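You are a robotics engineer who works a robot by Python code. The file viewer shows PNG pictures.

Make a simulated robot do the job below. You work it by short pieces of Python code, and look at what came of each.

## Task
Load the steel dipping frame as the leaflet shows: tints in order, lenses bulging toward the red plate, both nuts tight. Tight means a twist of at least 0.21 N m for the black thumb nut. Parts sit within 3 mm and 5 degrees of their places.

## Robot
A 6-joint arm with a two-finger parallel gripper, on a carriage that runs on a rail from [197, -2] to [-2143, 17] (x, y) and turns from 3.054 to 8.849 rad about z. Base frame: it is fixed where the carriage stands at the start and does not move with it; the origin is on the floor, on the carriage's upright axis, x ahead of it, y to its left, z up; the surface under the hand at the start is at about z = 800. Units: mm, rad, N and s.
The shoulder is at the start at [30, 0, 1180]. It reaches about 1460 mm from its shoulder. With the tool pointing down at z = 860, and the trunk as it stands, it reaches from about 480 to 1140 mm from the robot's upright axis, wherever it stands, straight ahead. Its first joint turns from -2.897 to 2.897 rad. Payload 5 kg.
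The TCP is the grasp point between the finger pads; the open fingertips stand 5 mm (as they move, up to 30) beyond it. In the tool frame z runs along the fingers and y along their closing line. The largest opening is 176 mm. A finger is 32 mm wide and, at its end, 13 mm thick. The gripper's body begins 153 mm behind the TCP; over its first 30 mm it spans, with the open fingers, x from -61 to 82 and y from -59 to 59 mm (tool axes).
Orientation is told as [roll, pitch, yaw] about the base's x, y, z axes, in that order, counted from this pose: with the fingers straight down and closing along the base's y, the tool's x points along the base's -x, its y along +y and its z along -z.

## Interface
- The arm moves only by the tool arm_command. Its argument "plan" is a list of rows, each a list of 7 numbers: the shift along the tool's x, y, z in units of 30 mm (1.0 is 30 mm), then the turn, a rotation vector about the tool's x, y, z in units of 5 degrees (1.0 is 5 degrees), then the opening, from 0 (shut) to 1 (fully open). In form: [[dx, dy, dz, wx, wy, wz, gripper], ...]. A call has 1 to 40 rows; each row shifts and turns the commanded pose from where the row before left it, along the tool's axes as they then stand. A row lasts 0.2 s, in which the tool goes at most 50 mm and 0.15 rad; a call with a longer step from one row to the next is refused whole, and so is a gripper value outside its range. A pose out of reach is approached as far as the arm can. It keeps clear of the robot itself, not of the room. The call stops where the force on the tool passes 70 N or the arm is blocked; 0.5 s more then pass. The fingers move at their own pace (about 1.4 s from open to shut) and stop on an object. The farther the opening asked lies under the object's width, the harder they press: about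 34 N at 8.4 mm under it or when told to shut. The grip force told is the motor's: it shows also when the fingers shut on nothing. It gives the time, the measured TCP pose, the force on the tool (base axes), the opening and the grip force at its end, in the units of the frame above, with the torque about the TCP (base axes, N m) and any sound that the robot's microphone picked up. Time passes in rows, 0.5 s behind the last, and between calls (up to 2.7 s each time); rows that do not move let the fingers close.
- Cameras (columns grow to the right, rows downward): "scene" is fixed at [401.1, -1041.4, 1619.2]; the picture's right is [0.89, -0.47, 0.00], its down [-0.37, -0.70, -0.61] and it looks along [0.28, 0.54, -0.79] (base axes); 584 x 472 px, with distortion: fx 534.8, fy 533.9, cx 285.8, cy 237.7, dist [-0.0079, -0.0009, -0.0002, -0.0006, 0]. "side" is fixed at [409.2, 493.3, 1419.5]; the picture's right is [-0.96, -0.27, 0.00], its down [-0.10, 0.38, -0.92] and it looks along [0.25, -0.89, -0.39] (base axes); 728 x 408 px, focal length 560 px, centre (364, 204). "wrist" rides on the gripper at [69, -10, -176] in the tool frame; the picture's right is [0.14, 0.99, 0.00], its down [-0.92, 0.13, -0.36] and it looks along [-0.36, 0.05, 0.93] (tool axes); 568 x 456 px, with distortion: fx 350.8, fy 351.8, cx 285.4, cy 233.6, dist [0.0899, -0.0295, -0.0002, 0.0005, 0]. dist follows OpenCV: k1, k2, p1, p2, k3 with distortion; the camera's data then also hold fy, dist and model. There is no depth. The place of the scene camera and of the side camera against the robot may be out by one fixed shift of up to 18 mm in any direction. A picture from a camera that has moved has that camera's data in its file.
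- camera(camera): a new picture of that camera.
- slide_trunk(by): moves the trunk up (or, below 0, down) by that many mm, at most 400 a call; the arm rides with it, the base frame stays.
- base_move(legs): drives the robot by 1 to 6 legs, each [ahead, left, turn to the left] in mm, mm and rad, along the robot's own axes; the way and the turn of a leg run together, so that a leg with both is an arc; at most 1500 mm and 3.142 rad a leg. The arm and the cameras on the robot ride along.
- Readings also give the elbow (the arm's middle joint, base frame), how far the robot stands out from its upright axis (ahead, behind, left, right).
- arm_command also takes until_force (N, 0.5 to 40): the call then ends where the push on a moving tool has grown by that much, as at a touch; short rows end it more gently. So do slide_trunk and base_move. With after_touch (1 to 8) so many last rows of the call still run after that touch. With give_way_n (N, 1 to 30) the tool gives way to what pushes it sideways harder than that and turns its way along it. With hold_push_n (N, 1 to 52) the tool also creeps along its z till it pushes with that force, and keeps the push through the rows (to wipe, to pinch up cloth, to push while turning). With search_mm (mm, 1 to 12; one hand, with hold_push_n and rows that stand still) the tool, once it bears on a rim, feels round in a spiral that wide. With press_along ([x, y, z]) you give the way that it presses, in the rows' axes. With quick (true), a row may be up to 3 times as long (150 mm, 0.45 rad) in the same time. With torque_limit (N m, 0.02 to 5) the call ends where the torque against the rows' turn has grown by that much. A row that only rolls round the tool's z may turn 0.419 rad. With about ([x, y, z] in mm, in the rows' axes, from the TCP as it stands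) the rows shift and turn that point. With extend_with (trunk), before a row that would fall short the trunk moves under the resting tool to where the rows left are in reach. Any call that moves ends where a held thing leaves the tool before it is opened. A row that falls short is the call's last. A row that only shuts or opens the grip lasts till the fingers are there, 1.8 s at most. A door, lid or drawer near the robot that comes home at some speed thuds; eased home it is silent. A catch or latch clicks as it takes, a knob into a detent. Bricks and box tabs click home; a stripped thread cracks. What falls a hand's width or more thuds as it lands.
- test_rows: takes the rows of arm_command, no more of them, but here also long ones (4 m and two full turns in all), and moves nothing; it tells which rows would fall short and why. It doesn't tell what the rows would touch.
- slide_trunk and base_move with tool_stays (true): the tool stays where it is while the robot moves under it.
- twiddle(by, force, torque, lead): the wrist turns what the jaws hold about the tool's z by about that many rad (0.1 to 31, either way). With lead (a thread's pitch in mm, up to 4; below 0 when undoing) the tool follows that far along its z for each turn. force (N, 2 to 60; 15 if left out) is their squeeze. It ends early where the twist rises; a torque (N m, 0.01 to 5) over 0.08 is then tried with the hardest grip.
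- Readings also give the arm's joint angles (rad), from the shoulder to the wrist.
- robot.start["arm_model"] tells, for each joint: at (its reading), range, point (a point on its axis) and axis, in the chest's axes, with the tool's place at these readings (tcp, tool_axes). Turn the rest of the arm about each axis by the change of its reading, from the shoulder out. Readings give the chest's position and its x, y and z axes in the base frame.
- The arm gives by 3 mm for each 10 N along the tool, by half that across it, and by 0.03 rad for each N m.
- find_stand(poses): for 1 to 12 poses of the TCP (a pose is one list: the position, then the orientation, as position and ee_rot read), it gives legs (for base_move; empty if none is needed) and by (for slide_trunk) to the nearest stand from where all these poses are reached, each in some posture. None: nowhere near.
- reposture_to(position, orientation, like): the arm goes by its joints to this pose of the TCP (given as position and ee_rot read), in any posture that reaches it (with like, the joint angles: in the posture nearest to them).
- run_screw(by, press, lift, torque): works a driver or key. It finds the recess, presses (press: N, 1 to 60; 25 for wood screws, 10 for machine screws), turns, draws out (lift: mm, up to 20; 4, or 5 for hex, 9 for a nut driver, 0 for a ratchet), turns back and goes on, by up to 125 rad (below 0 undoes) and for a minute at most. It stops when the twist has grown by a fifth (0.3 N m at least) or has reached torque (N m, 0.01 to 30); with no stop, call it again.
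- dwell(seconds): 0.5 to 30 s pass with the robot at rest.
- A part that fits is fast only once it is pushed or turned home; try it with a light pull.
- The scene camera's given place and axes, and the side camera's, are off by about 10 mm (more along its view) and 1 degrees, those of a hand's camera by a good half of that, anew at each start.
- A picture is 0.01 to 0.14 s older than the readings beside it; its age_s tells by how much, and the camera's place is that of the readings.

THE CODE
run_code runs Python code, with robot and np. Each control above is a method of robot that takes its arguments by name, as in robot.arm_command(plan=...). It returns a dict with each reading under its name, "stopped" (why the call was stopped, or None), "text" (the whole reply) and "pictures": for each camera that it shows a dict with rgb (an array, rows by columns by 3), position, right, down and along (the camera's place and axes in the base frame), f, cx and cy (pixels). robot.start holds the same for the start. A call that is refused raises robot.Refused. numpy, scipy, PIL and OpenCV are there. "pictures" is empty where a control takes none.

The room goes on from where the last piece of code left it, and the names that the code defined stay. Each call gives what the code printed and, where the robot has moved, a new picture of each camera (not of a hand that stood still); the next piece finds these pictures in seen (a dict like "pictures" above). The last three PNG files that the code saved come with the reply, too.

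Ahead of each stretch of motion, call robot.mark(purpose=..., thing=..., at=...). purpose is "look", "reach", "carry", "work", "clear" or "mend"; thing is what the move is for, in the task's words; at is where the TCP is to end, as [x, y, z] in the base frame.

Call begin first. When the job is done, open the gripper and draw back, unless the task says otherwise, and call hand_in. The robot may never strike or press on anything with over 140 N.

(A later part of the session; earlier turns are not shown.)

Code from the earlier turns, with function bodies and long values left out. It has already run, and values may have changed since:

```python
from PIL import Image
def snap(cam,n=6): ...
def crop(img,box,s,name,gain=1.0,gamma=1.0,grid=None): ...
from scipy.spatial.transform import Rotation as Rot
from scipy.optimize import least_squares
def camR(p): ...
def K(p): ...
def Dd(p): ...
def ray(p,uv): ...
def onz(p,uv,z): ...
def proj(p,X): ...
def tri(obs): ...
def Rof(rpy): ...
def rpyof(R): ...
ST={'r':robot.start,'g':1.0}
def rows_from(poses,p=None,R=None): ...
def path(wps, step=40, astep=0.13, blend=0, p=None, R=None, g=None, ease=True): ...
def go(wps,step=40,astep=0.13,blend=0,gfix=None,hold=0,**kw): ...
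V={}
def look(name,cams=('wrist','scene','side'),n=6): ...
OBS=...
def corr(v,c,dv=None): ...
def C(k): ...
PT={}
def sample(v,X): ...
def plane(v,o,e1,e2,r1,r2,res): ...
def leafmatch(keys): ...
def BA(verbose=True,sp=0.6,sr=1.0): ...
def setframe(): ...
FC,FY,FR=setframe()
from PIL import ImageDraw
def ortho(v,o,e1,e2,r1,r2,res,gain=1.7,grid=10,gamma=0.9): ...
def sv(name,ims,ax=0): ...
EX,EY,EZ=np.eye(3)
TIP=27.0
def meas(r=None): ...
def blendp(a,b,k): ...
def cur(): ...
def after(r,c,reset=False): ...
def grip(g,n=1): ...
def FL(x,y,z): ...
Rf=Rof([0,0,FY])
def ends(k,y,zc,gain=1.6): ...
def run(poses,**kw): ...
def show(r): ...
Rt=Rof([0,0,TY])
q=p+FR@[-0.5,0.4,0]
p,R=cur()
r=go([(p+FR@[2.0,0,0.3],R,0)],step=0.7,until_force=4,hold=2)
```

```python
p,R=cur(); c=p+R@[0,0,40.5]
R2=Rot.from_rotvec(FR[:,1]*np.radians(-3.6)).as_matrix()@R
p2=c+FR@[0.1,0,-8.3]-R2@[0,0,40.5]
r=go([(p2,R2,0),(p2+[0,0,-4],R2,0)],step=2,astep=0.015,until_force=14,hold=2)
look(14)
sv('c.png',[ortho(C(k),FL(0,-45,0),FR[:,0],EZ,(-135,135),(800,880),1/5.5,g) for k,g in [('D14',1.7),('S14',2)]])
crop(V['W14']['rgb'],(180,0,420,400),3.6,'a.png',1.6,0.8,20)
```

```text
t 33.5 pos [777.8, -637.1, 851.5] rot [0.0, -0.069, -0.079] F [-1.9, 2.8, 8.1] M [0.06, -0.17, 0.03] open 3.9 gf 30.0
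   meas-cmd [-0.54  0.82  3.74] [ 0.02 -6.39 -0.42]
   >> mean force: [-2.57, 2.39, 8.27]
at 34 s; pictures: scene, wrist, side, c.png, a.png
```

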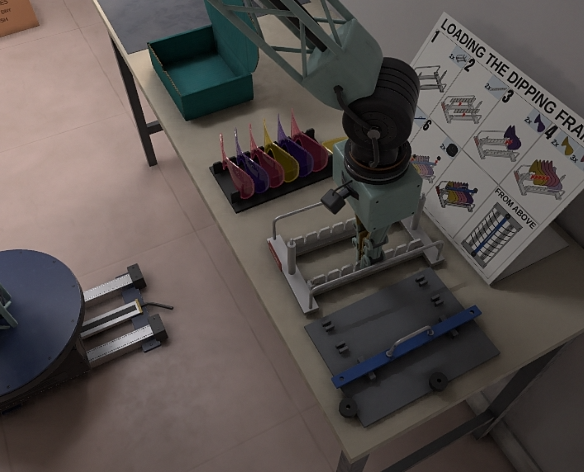

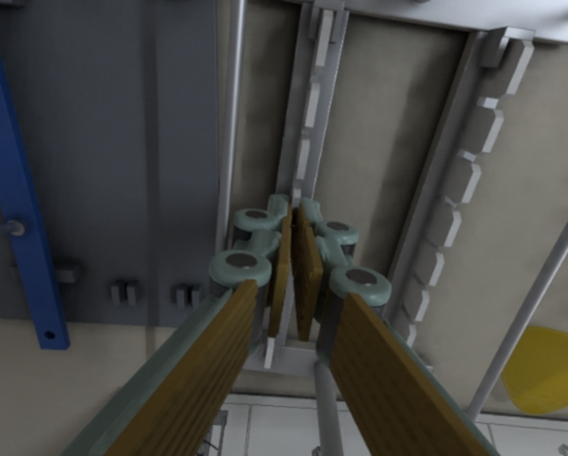

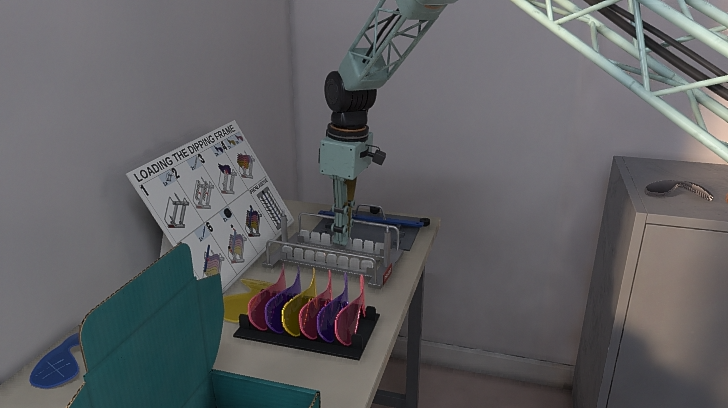

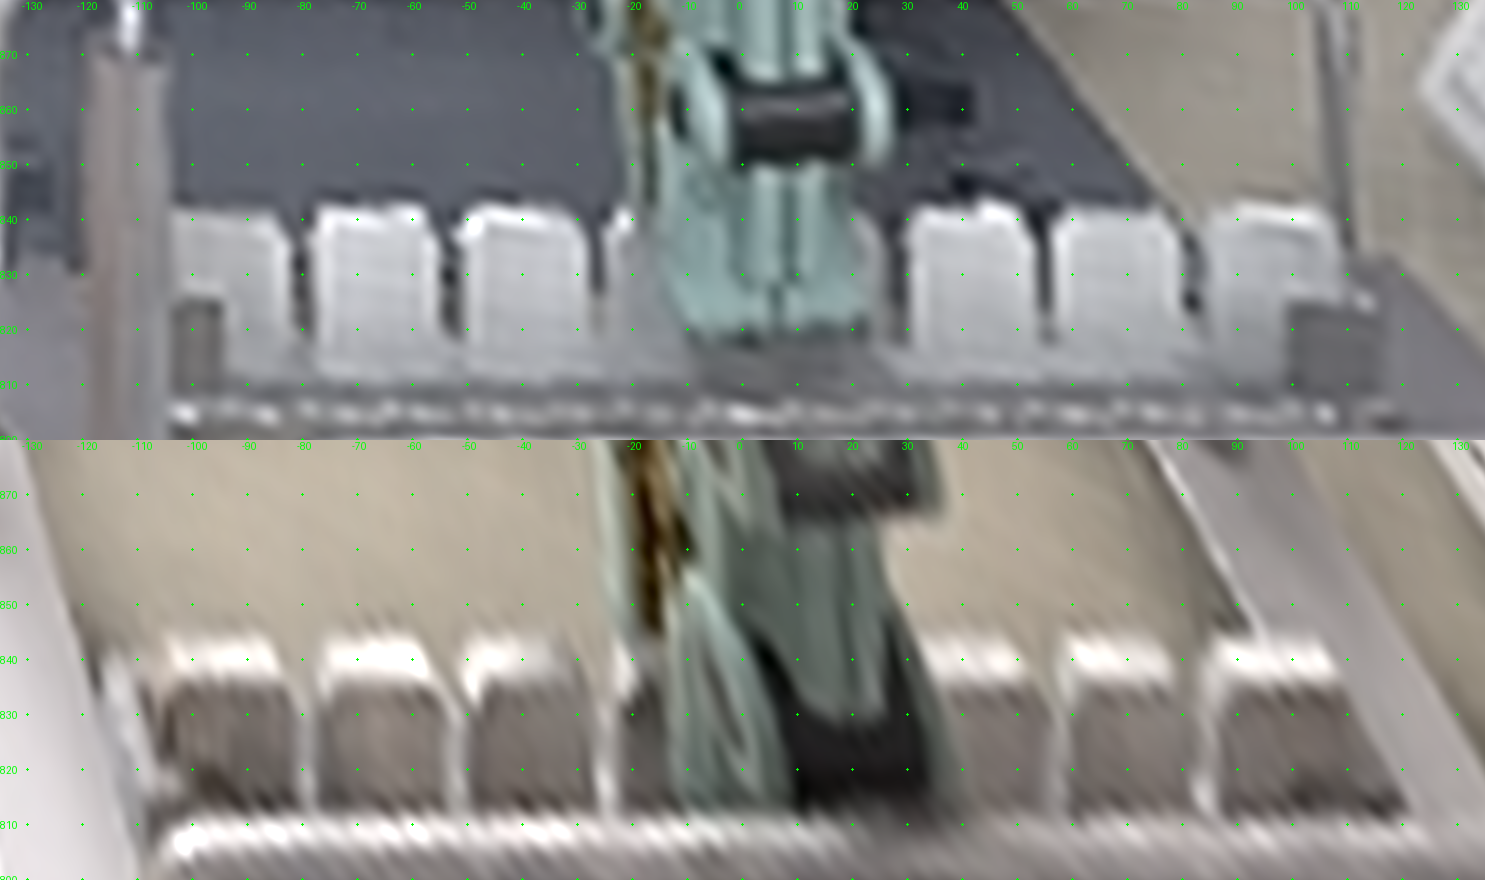

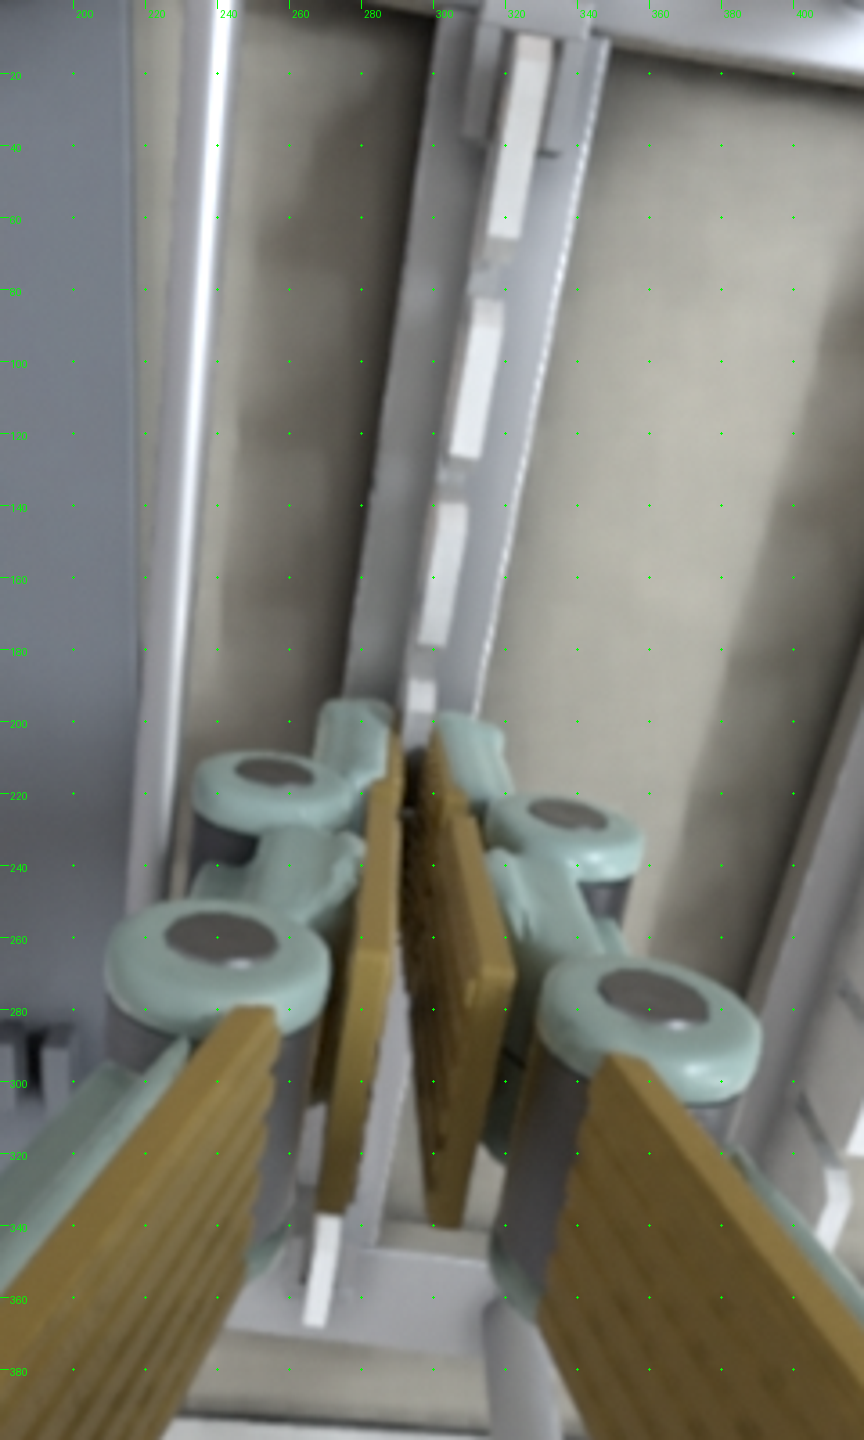

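```python
from scipy.interpolate import CubicSpline
from scipy.spatial import cKDTree
def unc(pts,b,s): return np.array(pts,float)/s+np.array(b)-0.5
STD={'W1':unc([(420,828),(500,818),(600,803),(700,792),(760,788),(830,805),(900,828),(1000,868),(1100,920),(1126,932),(1080,862),(1020,792),(940,730),(880,697),(830,717),(775,742),(720,727),(650,687),(430,687),(387,730),(372,770),(387,813)],(245,120),6),
'W0':unc([(240,773),(330,765),(430,753),(540,742),(600,750),(700,790),(800,835),(875,860),(888,830),(878,780),(866,745),(510,630),(550,675),(590,694),(640,680),(690,655),(330,647),(272,705),(234,765)],(130,165),6),
'S0':unc([(487,168),(499,240),(519,300),(548,339),(620,382),(690,432),(720,480),(724,530),(708,580),(655,608),(625,602),(565,455),(545,395),(527,373),(505,410)],(195,95),7),
'D0':unc([(725,265),(718,340),(695,400),(640,437),(570,485),(520,530),(508,580),(516,660),(550,718),(600,742),(628,735)],(210,230),7)}
LY={'W1':unc([(130,1020),(200,1040),(300,1082),(400,1135),(480,1132),(600,1130),(660,1140),(676,1170),(650,1250),(600,1325),(540,1380),(497,1397),(465,1375),(435,1300),(405,1225),(370,1204),(330,1220),(270,1270),(210,1310),(165,1321),(120,1290),(88,1220),(76,1150),(85,1080),(105,1032)],(245,120),6),
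'S0':unc([(890,340),(940,318),(1020,298),(1100,290),(1143,305),(1120,335),(1075,380),(1053,412),(1075,433),(1150,443),(1230,462),(1282,500),(1265,555),(1220,615),(1160,648),(1110,652),(1075,635),(1040,570),(1010,490),(985,425),(940,385)],(195,95),7),
'W0':unc([(150,915),(120,950),(108,1020),(125,1100),(160,1160),(200,1182),(260,1150),(320,1095),(360,1078),(400,1105),(440,1180),(500,1240),(560,1215),(620,1140),(660,1050),(560,1008),(450,1012),(230,938)],(130,165),6),
'D0':unc([(215,348),(270,342),(350,355),(430,378),(250,385),(290,418),(260,438),(180,447),(100,460),(110,632),(190,645)],(210,230),7)}
cp0=np.array([(0,58),(15,60),(40,65),(62,66),(73,60),(74,42),(62,15),(42,0),(28,7),(12,32),(0,42)],float)
def outline(cp,n=500):
    P_=np.r_[cp,(cp[-2::-1]*[-1,1])]; t=np.r_[0,np.cumsum(np.linalg.norm(np.diff(P_,axis=0),axis=1))]
    return CubicSpline(t,P_,bc_type='periodic')(np.linspace(0,t[-1],n))
def lens3(cp,Ry,kz=0,n=500):
    o=outline(cp,n); return np.c_[Ry-np.sqrt(Ry**2-o[:,0]**2)+kz*1e-3*(o[:,1]-35)**2,o]
def cdist(c,uv):
    a=c[:-1];d=np.diff(c,axis=0); w=uv[:,None]-a[None]; t=np.clip((w*d).sum(-1)/((d*d).sum(-1)+1e-12),0,1)
    e=w-t[...,None]*d; D=np.linalg.norm(e,axis=-1); j=D.argmin(1); i=np.arange(len(uv))
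    return D[i,j]*np.sign(d[j,0]*e[i,j,1]-d[j,1]*e[i,j,0])
CV={k:C(k) for k in ['W0','W1','S0','D0']}
def unp(x):
    cp=x[:22].reshape(11,2).copy(); cp[[0,-1],0]=0
    return cp,x[22],x[23],x[24:27],Rot.from_rotvec(x[27:30]/100).as_matrix(),x[30:33],Rot.from_rotvec(x[33:36]/100).as_matrix()@RL
def resl(x):
    cp,Ry,kz,t1,R1,t2,R2=unp(x); L=lens3(cp,Ry,kz)
    o=[cdist(proj(CV[k],t1+L@R1.T),STD[k]) for k in STD]+[cdist(proj(CV[k],t2+L@R2.T),LY[k]) for k in LY]
    return np.concatenate(o+[(x[:22]-cp0.ravel())/20,[L[:,2].min()]])
best=None
for nm,RL,z0 in [('dome',np.array([[0,0,-1],[0,-1,0],[-1,0,0.]]),825),('bowl',np.array([[0,0,-1],[0,1,0],[1,0,0.]]),801)]:
    s=least_squares(resl,np.r_[cp0.ravel(),130,0,757,-337,810,0,0,0,940,-400,z0,0,0,-15],loss='soft_l1',max_nfev=80)
    print(nm,s.cost,s.x[22:]); 
    if best is None or s.cost<best[0]: best=(s.cost,unp(s.x))
cp,Ry,kz,t1,R1,tL,RLy=best[1]; print(cp.T); LM=lens3(cp,Ry,kz); print(LM.min(0),LM.max(0))
WL=tL+LM@RLy.T; print(WL.min(0),WL.max(0),RLy)
def overlay(v,curves,box,s,name,gain=1.6):
    crop(v['rgb'],box,s,name,gain,0.85); im=Image.open(name); d=ImageDraw.Draw(im)
    for c in curves:
        uv=(np.atleast_2d(proj(v,c))-box[:2]+0.5)*s
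        for a in uv[::3] if len(uv)>100 else uv: d.ellipse([a[0]-1,a[1]-1,a[0]+1,a[1]+1],fill=(0,255,255))
    im.save(name)
overlay(C('W1'),[WL,t1+LM@R1.T],(245,120,475,365),5,'a.png')
overlay(C('W6'),[WL,t1+LM@R1.T],(360,100,568,420),4,'b.png')
overlay(C('S0'),[WL,t1+LM@R1.T],(195,95,405,225),6,'c.png')
```

```text
dome 12.999475124016097 [ 138.57    0.2   741.33 -336.23  811.98    0.15    4.39   -0.77  941.47 -391.38  823.31    0.3    -2.02   -9.98]
bowl 81.2933864264033 [ 216.91   -1.06  746.85 -336.13  811.27    0.91    7.49   -0.59  948.44 -390.65  805.07    0.81  -25.3    -8.67]
[[ 0.   10.89 40.09 72.86 73.86 75.09 63.44 44.85 31.18 16.63  0.  ]
 [71.1  73.44 78.67 68.22 62.42 47.11 14.26 -0.1  10.13 33.57 51.17]]
[  0.05 -75.09  -0.14] [22.14 75.09 78.85]
[ 858.22 -461.56  799.9 ] [ 946.39 -311.55  822.24] [[ 0.02 -0.1  -0.99]
 [ 0.   -1.    0.1 ]
 [-1.   -0.   -0.02]]
at 34 s; pictures: a.png, b.png, c.png
```

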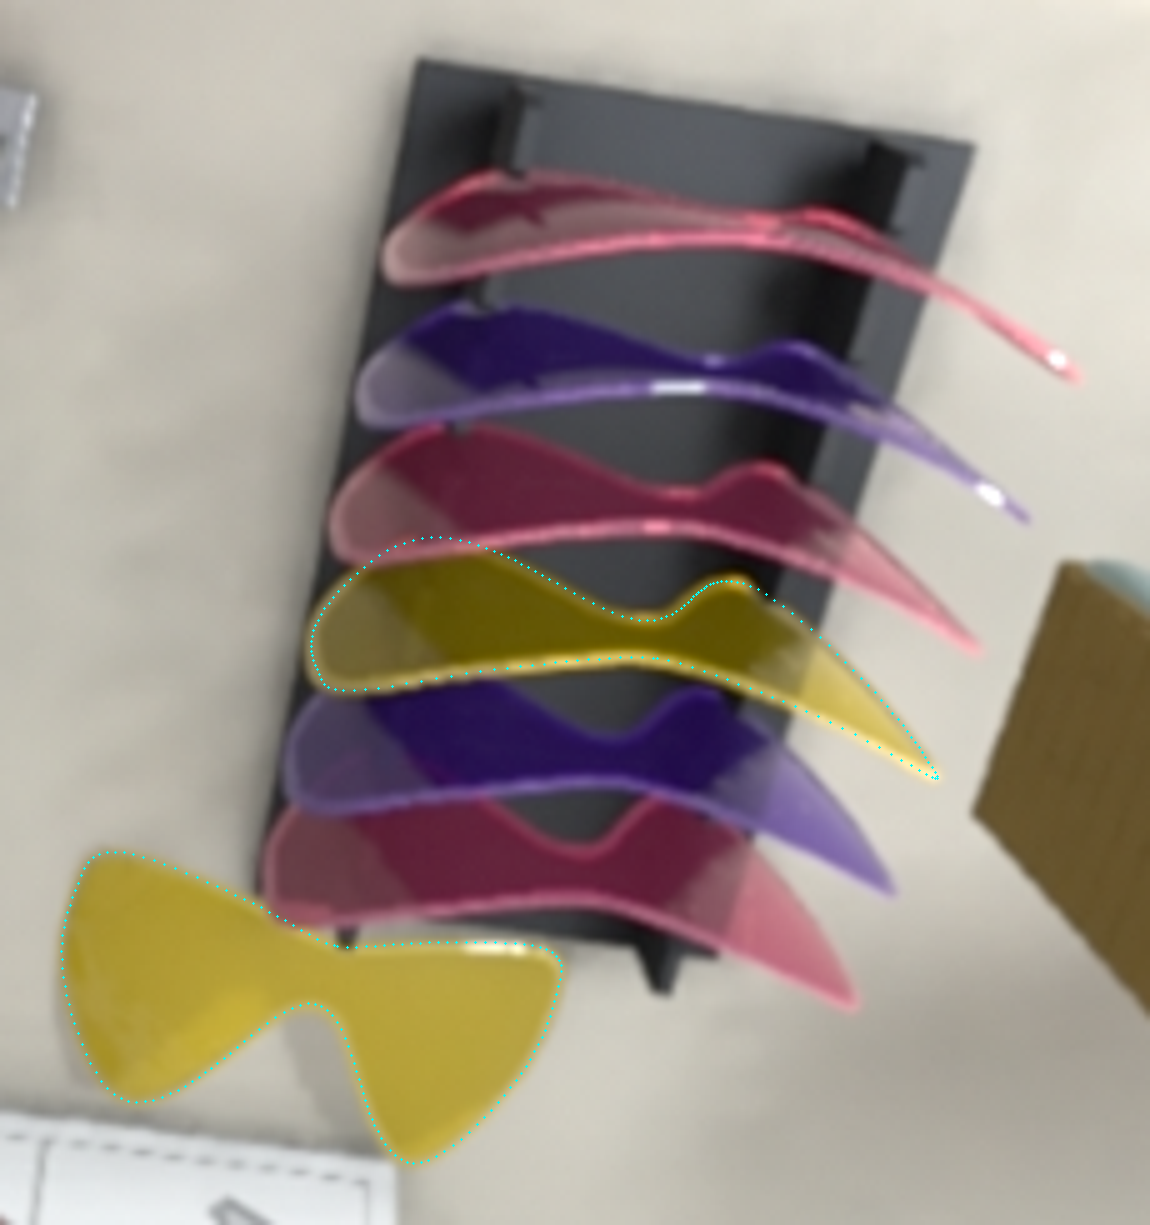

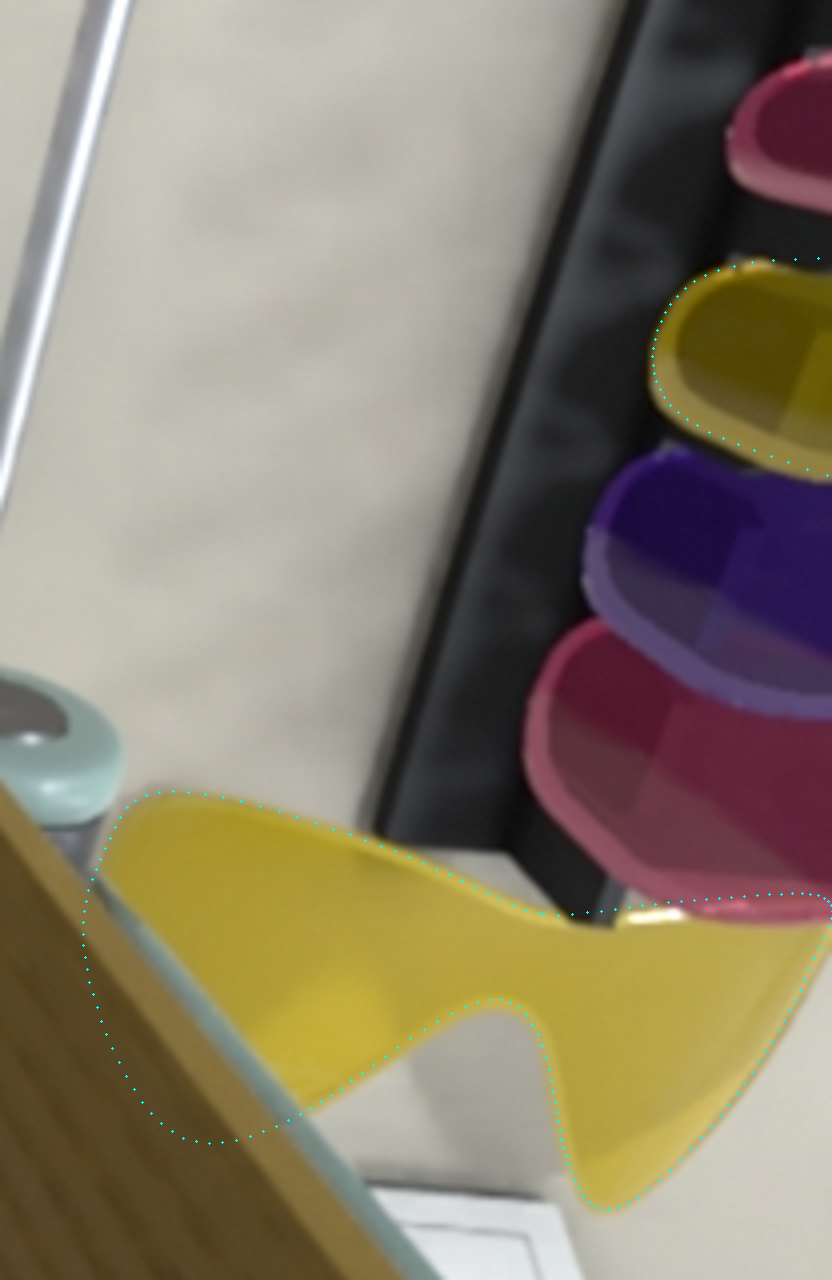

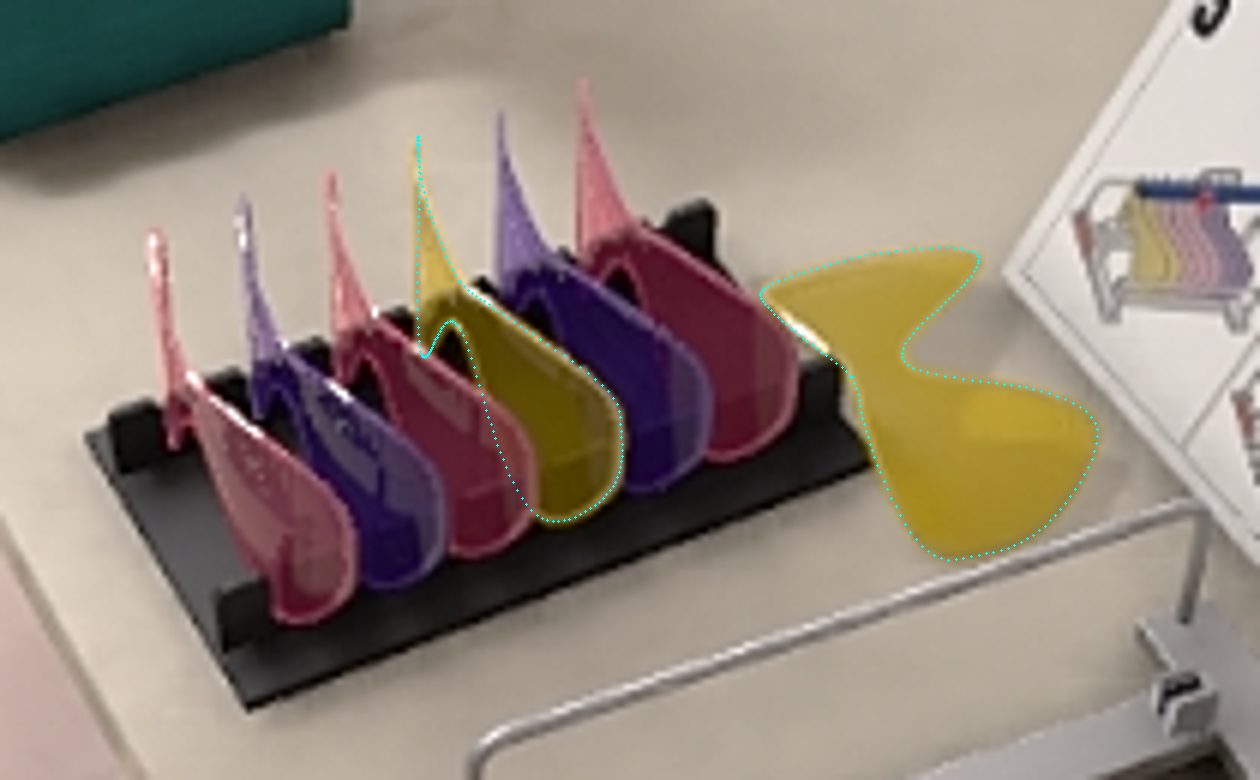

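```python
tops=np.array([onz(C('W1'),uv,883) for uv in [(389,167),(383,196.5),(377,224.7),(371,251),(365,275.5),(359,298.7)]]); print(tops)
RKY=np.radians(-0.38)
def RK(i): # lens centre plane in the rack, i=0 nearest
    x=742.3+(i-3)*np.polyfit(range(6),tops[:,0],1)[0]; return np.array([x,-336.25+(x-629.8)*RKY,0])
print([RK(i) for i in range(6)])
p,R=cur()
robot.mark(purpose='clear',thing='second comb',at=list(FL(0,-45,915)))
run([(p+[-0.3,0.5,3],R,9/176)]*3)
Rk=Rof([0,0,RKY-np.pi/2]); ZG=883-19+TIP
robot.mark(purpose='reach',thing='violet lens',at=list(RK(4)+[0,0,ZG]))
p,R=cur()
go([(p+[0,0.5,24],R,9/176),(p+[0,8,85],Rof([0,0,-0.25]),9/176),(RK(4)+[0,0,965],Rk,14/176),(RK(4)+[0,0,928],Rk,14/176)],step=34,astep=0.14,blend=15)
look(15)
overlay(C('W15'),[t1+LM@R1.T],(0,0,568,456),2.5,'a.png')
crop(V['D15']['rgb'],(230,160,400,350),7,'b.png',1.5,0.8,10)
```

```text
[[ 649.35 -346.55  883.  ]
 [ 680.87 -344.59  883.  ]
 [ 713.14 -342.97  883.  ]
 [ 745.27 -341.92  883.  ]
 [ 777.04 -341.45  883.  ]
 [ 808.83 -341.45  883.  ]]
[array([ 646.47, -336.36,    0.  ]), array([ 678.41, -336.57,    0.  ]), array([ 710.36, -336.78,    0.  ]), array([ 742.3, -337. ,    0. ]), array([ 774.24, -337.21,    0.  ]), array([ 806.19, -337.42,    0.  ])]
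t 34.4 pos [777.4, -636.8, 851.3] rot [0.001, -0.066, -0.08] F [-0.4, 0.0, -0.2] M [0.03, 0.0, -0.02] open 8.0 gf 0.1
   meas-cmd [-0.64  0.62  0.54] [ 1.25 -3.48 -1.35]
   >> mean force: [-0.4, 1.4, 0.46]
t 37.6 pos [775.1, -338.6, 928.7] rot [0.001, 0.001, -1.576] F [-1.1, -0.5, 0.0] M [-0.03, 0.01, 0.01] open 12.6 gf 0.0
   meas-cmd [ 0.86 -1.39  0.7 ] [ 0.99 -1.01  1.43]
at 38 s; pictures: scene, wrist, side, a.png, b.png
```

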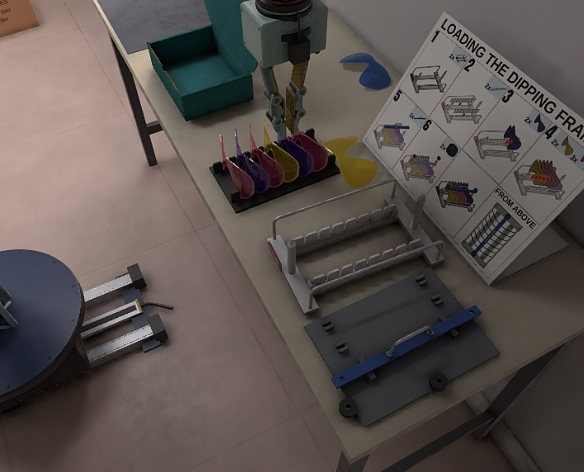

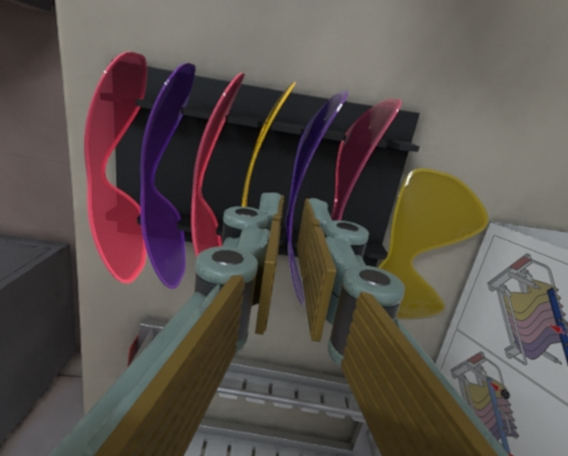

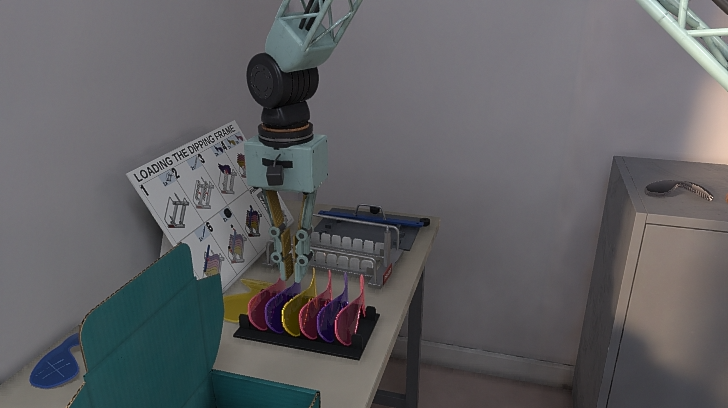

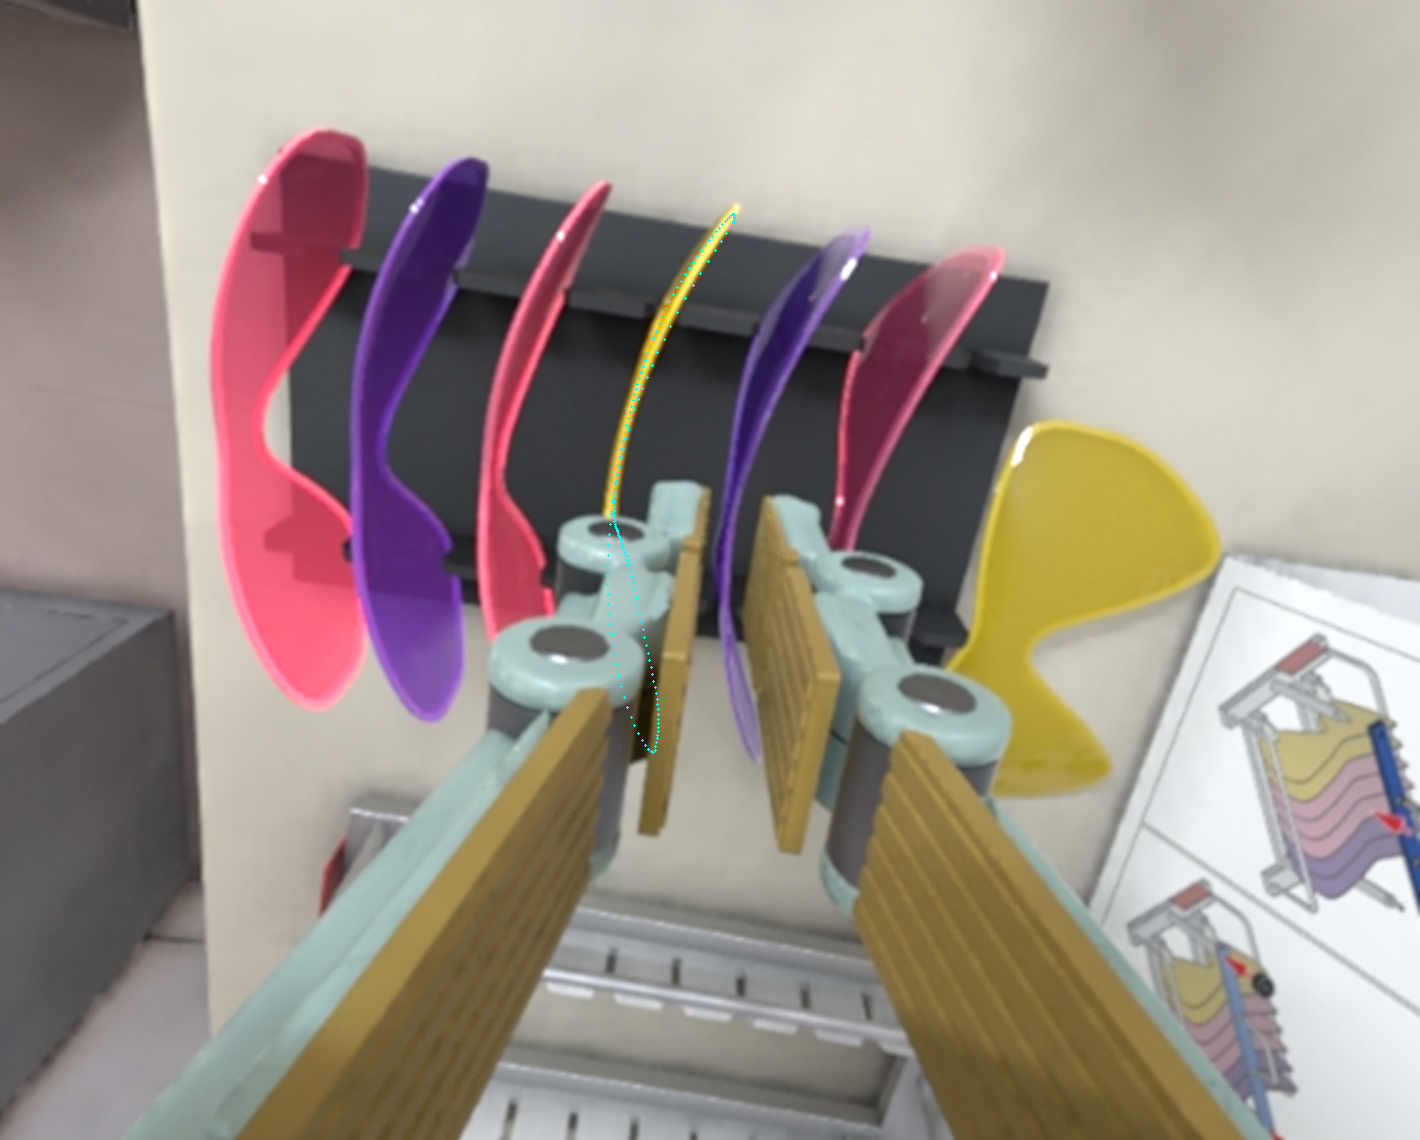

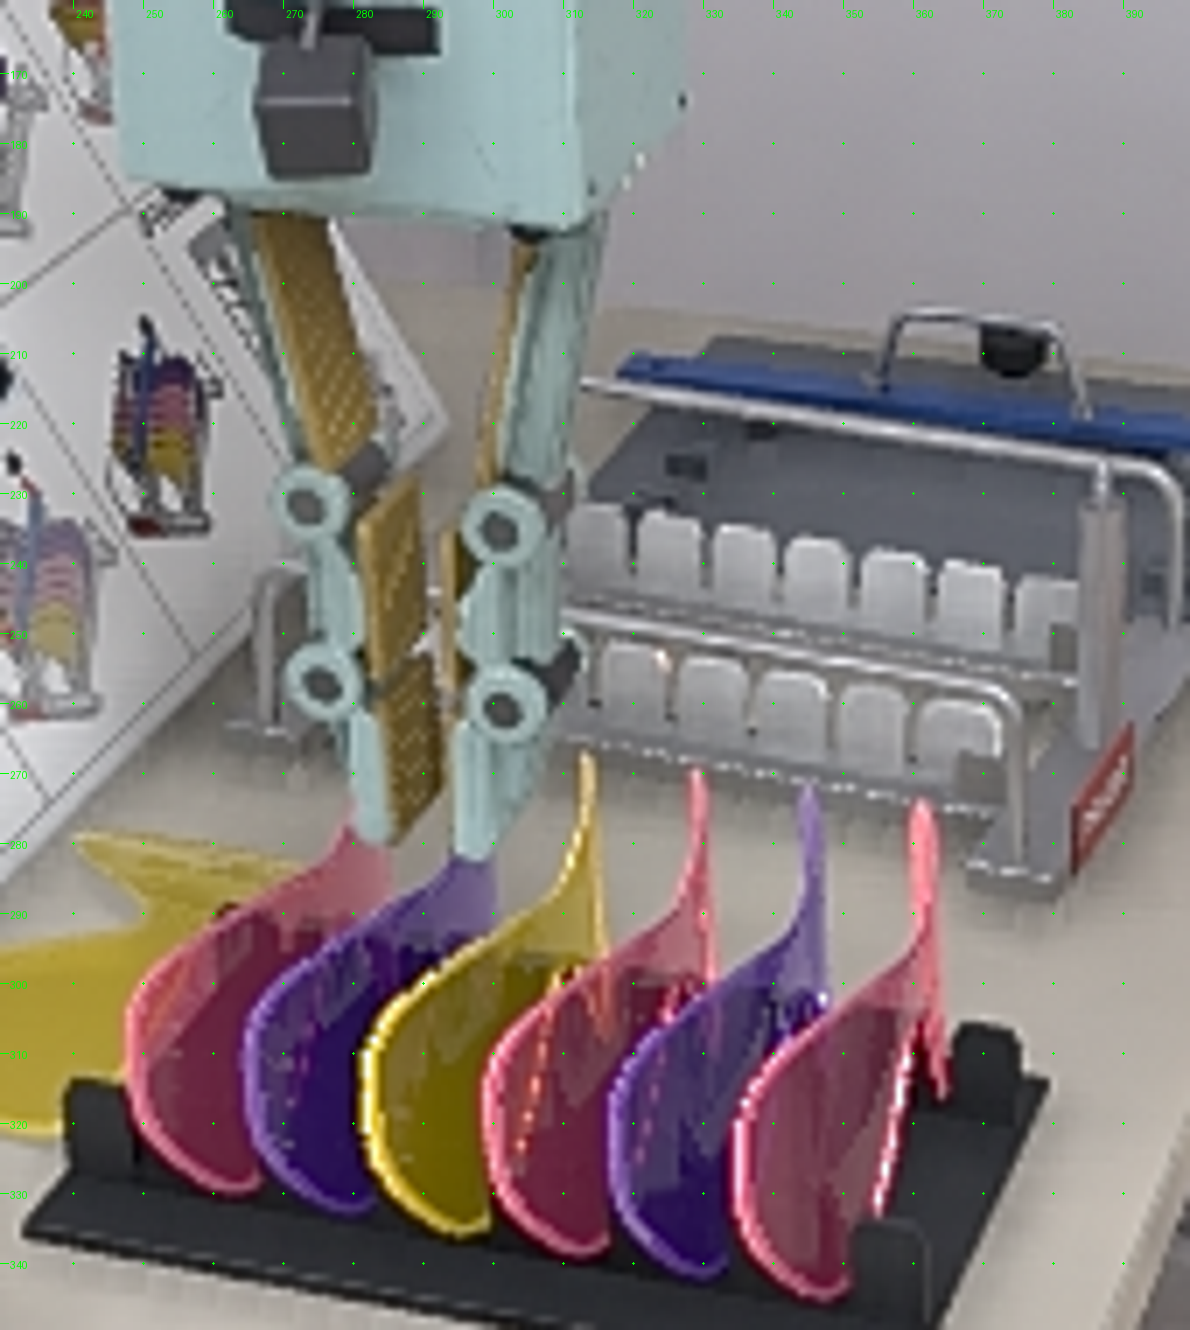

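```python
OBS['R3']['W15']=(418.8,112.6); OBS['F3']['W15']=(139.9,323.1); OBS['L1']['W15']=(489.8,222.0)
OBS['F1']['W4']=(388.7,16.0); OBS['F2']['W4']=(372.8,68.3); OBS['F5']['W4']=(291.2,352.2); OBS['T2']['W4']=(291.5,344.7)
ims=leafmatch(['S0','D0','W0','W1','W2','W3','W15'])
old=dict(PT); BA()
print(setframe()[0]-FC)
sv('a.png',[ortho(C('W15'),[0,0,883],EX,EY,(630,850),(-420,-250),1/6,1.5)])
sv('b.png',[ortho(C('D15'),[0,-337+17,0],EX,EZ,(720,830),(880,1090),1/6,1.5)])
```

```text
cal {'wrist': array([ -4.7 ,  -2.38,  -0.66,  -3.67,   4.7 , -10.45]), 'scene': array([ 12.54,   7.51,   6.37, -12.88,  -7.6 ,   5.77]), 'side': array([-2.1 ,  1.62,  8.2 ,  4.67,  0.28, -1.14])} sd wrist [0.34 1.56 3.85 1.53 1.34 1.32]
dv {'W0': array([ 0.03,  0.41,  0.41, -0.09, -0.38,  0.3 ]), 'W1': array([-0.25,  0.32, -0.33,  0.24,  0.2 ,  0.44]), 'W15': array([ 0.16, -0.56,  0.14, -0.25,  0.23,  0.09]), 'W2': array([-1.13, -0.62,  0.01, -0.45,  0.3 , -0.17]), 'W3': array([ 0.2 ,  0.19, -1.2 ,  0.56,  0.46, -1.09]), 'W4': array([ 0.79,  0.07,  0.8 ,  0.05, -0.43,  0.25])}
finger [15.94 -0.14  3.05 12.61 27.04] ['1', '2', '3']
D0 38 rms 0.25 {'F6': array([0.67, 0.89])}
S0 54 rms 0.25 {}
W0 16 rms 0.19 {}
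W1 39 rms 0.29 {'F1': array([ 0.5 , -0.94])}
W15 7 rms 0.17 {}
W2 34 rms 0.23 {}
W3 14 rms 0.26 {}
W4 4 rms 0.34 {}
fe [[-0.14  0.01 -0.14  0.64  0.01 -0.37  0.37 -0.13 -0.01 -0.4  -0.31  0.1   0.02]
 [ 0.05 -0.31  0.01 -0.61  0.5  -0.11 -0.95  0.62  0.32  0.23 -0.3   0.04 -0.32]]
T1 [ 627.06 -685.81  801.68]
T2 [ 886.35 -687.69  801.72]
T3 [ 885.71 -878.    801.73]
F1 [ 637.74 -667.82  809.08]
F2 [ 665.14 -670.4   809.06]
F3 [ 650.95 -496.84  809.02]
F4 [ 678.45 -498.77  809.05]
F5 [ 888.75 -688.27  809.04]
F6 [ 901.8  -516.71  809.05]
F7 [ 917.39 -689.24  809.06]
SN [ 658.2  -583.1   905.95]
SF [ 908.73 -602.92  905.91]
N2 [ 761.05 -872.66  819.26]
BH1 [ 629.98 -800.53  821.22]
R1 [ 630.52 -265.95  801.43]
R2 [ 629.64 -405.59  801.39]
R3 [ 870.01 -267.43  801.42]
L1 [ 957.23 -348.17  802.29]
L2 [ 954.55 -769.09  802.29]
L3 [1108.01 -348.7  1061.64]
Pn- [ 672.15 -629.94  826.04]
Pn+ [ 679.05 -540.18  826.05]
Pf- [ 887.79 -646.89  826.06]
Pf+ [ 895.15 -557.15  826.05]
[0.53 0.11 0.  ]
at 38 s; pictures: a.png, b.png
```

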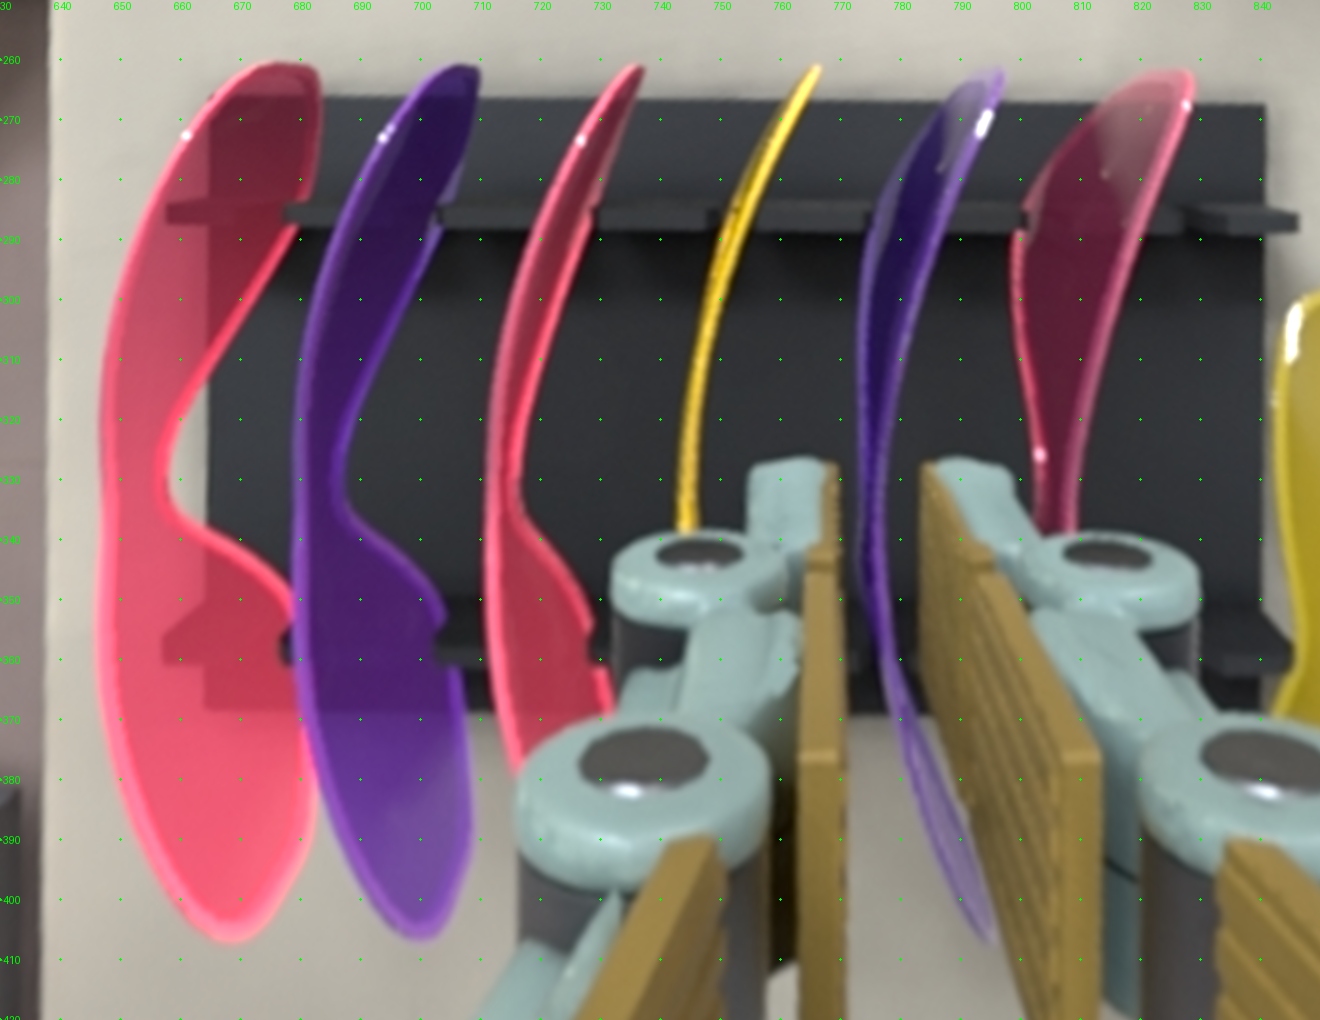

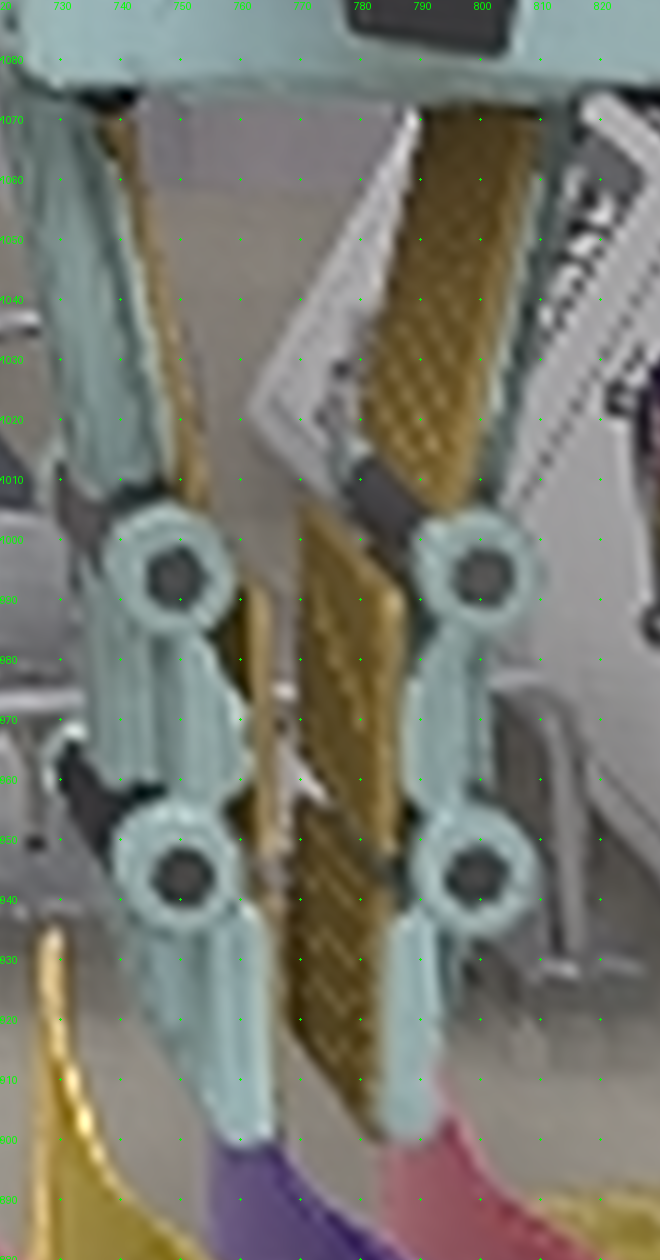

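```python
FC,FY,FR=setframe(); TIP=28.3; ZG=890.0
Rl=Rof([0,0,FY-np.pi/2])
def RK(i):
    x=742.6+(i-3)*32.0; return np.array([x,-335.8+(x-629.8)*RKY,0])
def SL(j,z): return FL(81-27*j-7.4,0,z)
def pick(i):
    r=go([(RK(i)+[0,0,ZG],Rk,14/176)],step=12,until_force=4)
    if r['stopped']: return False
    r=grip(0); return 1.0<r['opening']<7
if pick(4):
    look(16,('wrist',))
    crop(V['W16']['rgb'],(120,0,480,400),3,'b.png',1.5,0.8,20)
    p,R=cur()
    if np.linalg.norm(ST['r']['contact_force'])<8:
        robot.mark(purpose='carry',thing='violet lens',at=list(SL(0,897)))
        go([(p+[0,0,106],R,0),(SL(0,996),Rl,0),(SL(0,928),Rl,0)],step=32,blend=16)
        look(17)
        crop(V['W17']['rgb'],(120,0,480,400),3.5,'a.png',1.5,0.8,20)
        sv('c.png',[ortho(C(k),FL(0,y,0),FR[:,0],EZ,(20,135),(800,900),1/6.5,g) for k,g,y in [('D17',1.7,45),('S17',2,-45)]],1)
```

```text
t 39.5 pos [774.8, -336.4, 889.6] rot [0.001, 0.003, -1.576] F [-0.2, -0.1, 0.6] M [-0.01, -0.03, -0.01] open 12.6 gf 0.2
   meas-cmd [ 0.2   0.36 -0.4 ] [ 2.99 -1.02  1.43]
t 40.3 pos [774.8, -336.4, 889.7] rot [0.001, 0.002, -1.58] F [-0.1, 0.6, -0.8] M [-0.01, -0.01, -0.06] open 3.6 gf 28.4
   meas-cmd [ 0.17  0.32 -0.25] [ 1.62 -0.89 -2.75]
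   >> mean force: [0.21, 0.31, 0.35]
t 43.8 pos [857.3, -599.2, 929.4] rot [-0.001, 0.0, -1.651] F [-0.2, 0.2, -0.6] M [-0.03, -0.05, 0.0] open 3.6 gf 28.0
   meas-cmd [0.41 0.05 1.4 ] [ 0.08  1.   -1.06]
at 44 s; pictures: scene, wrist, side, b.png, a.png, c.png
```

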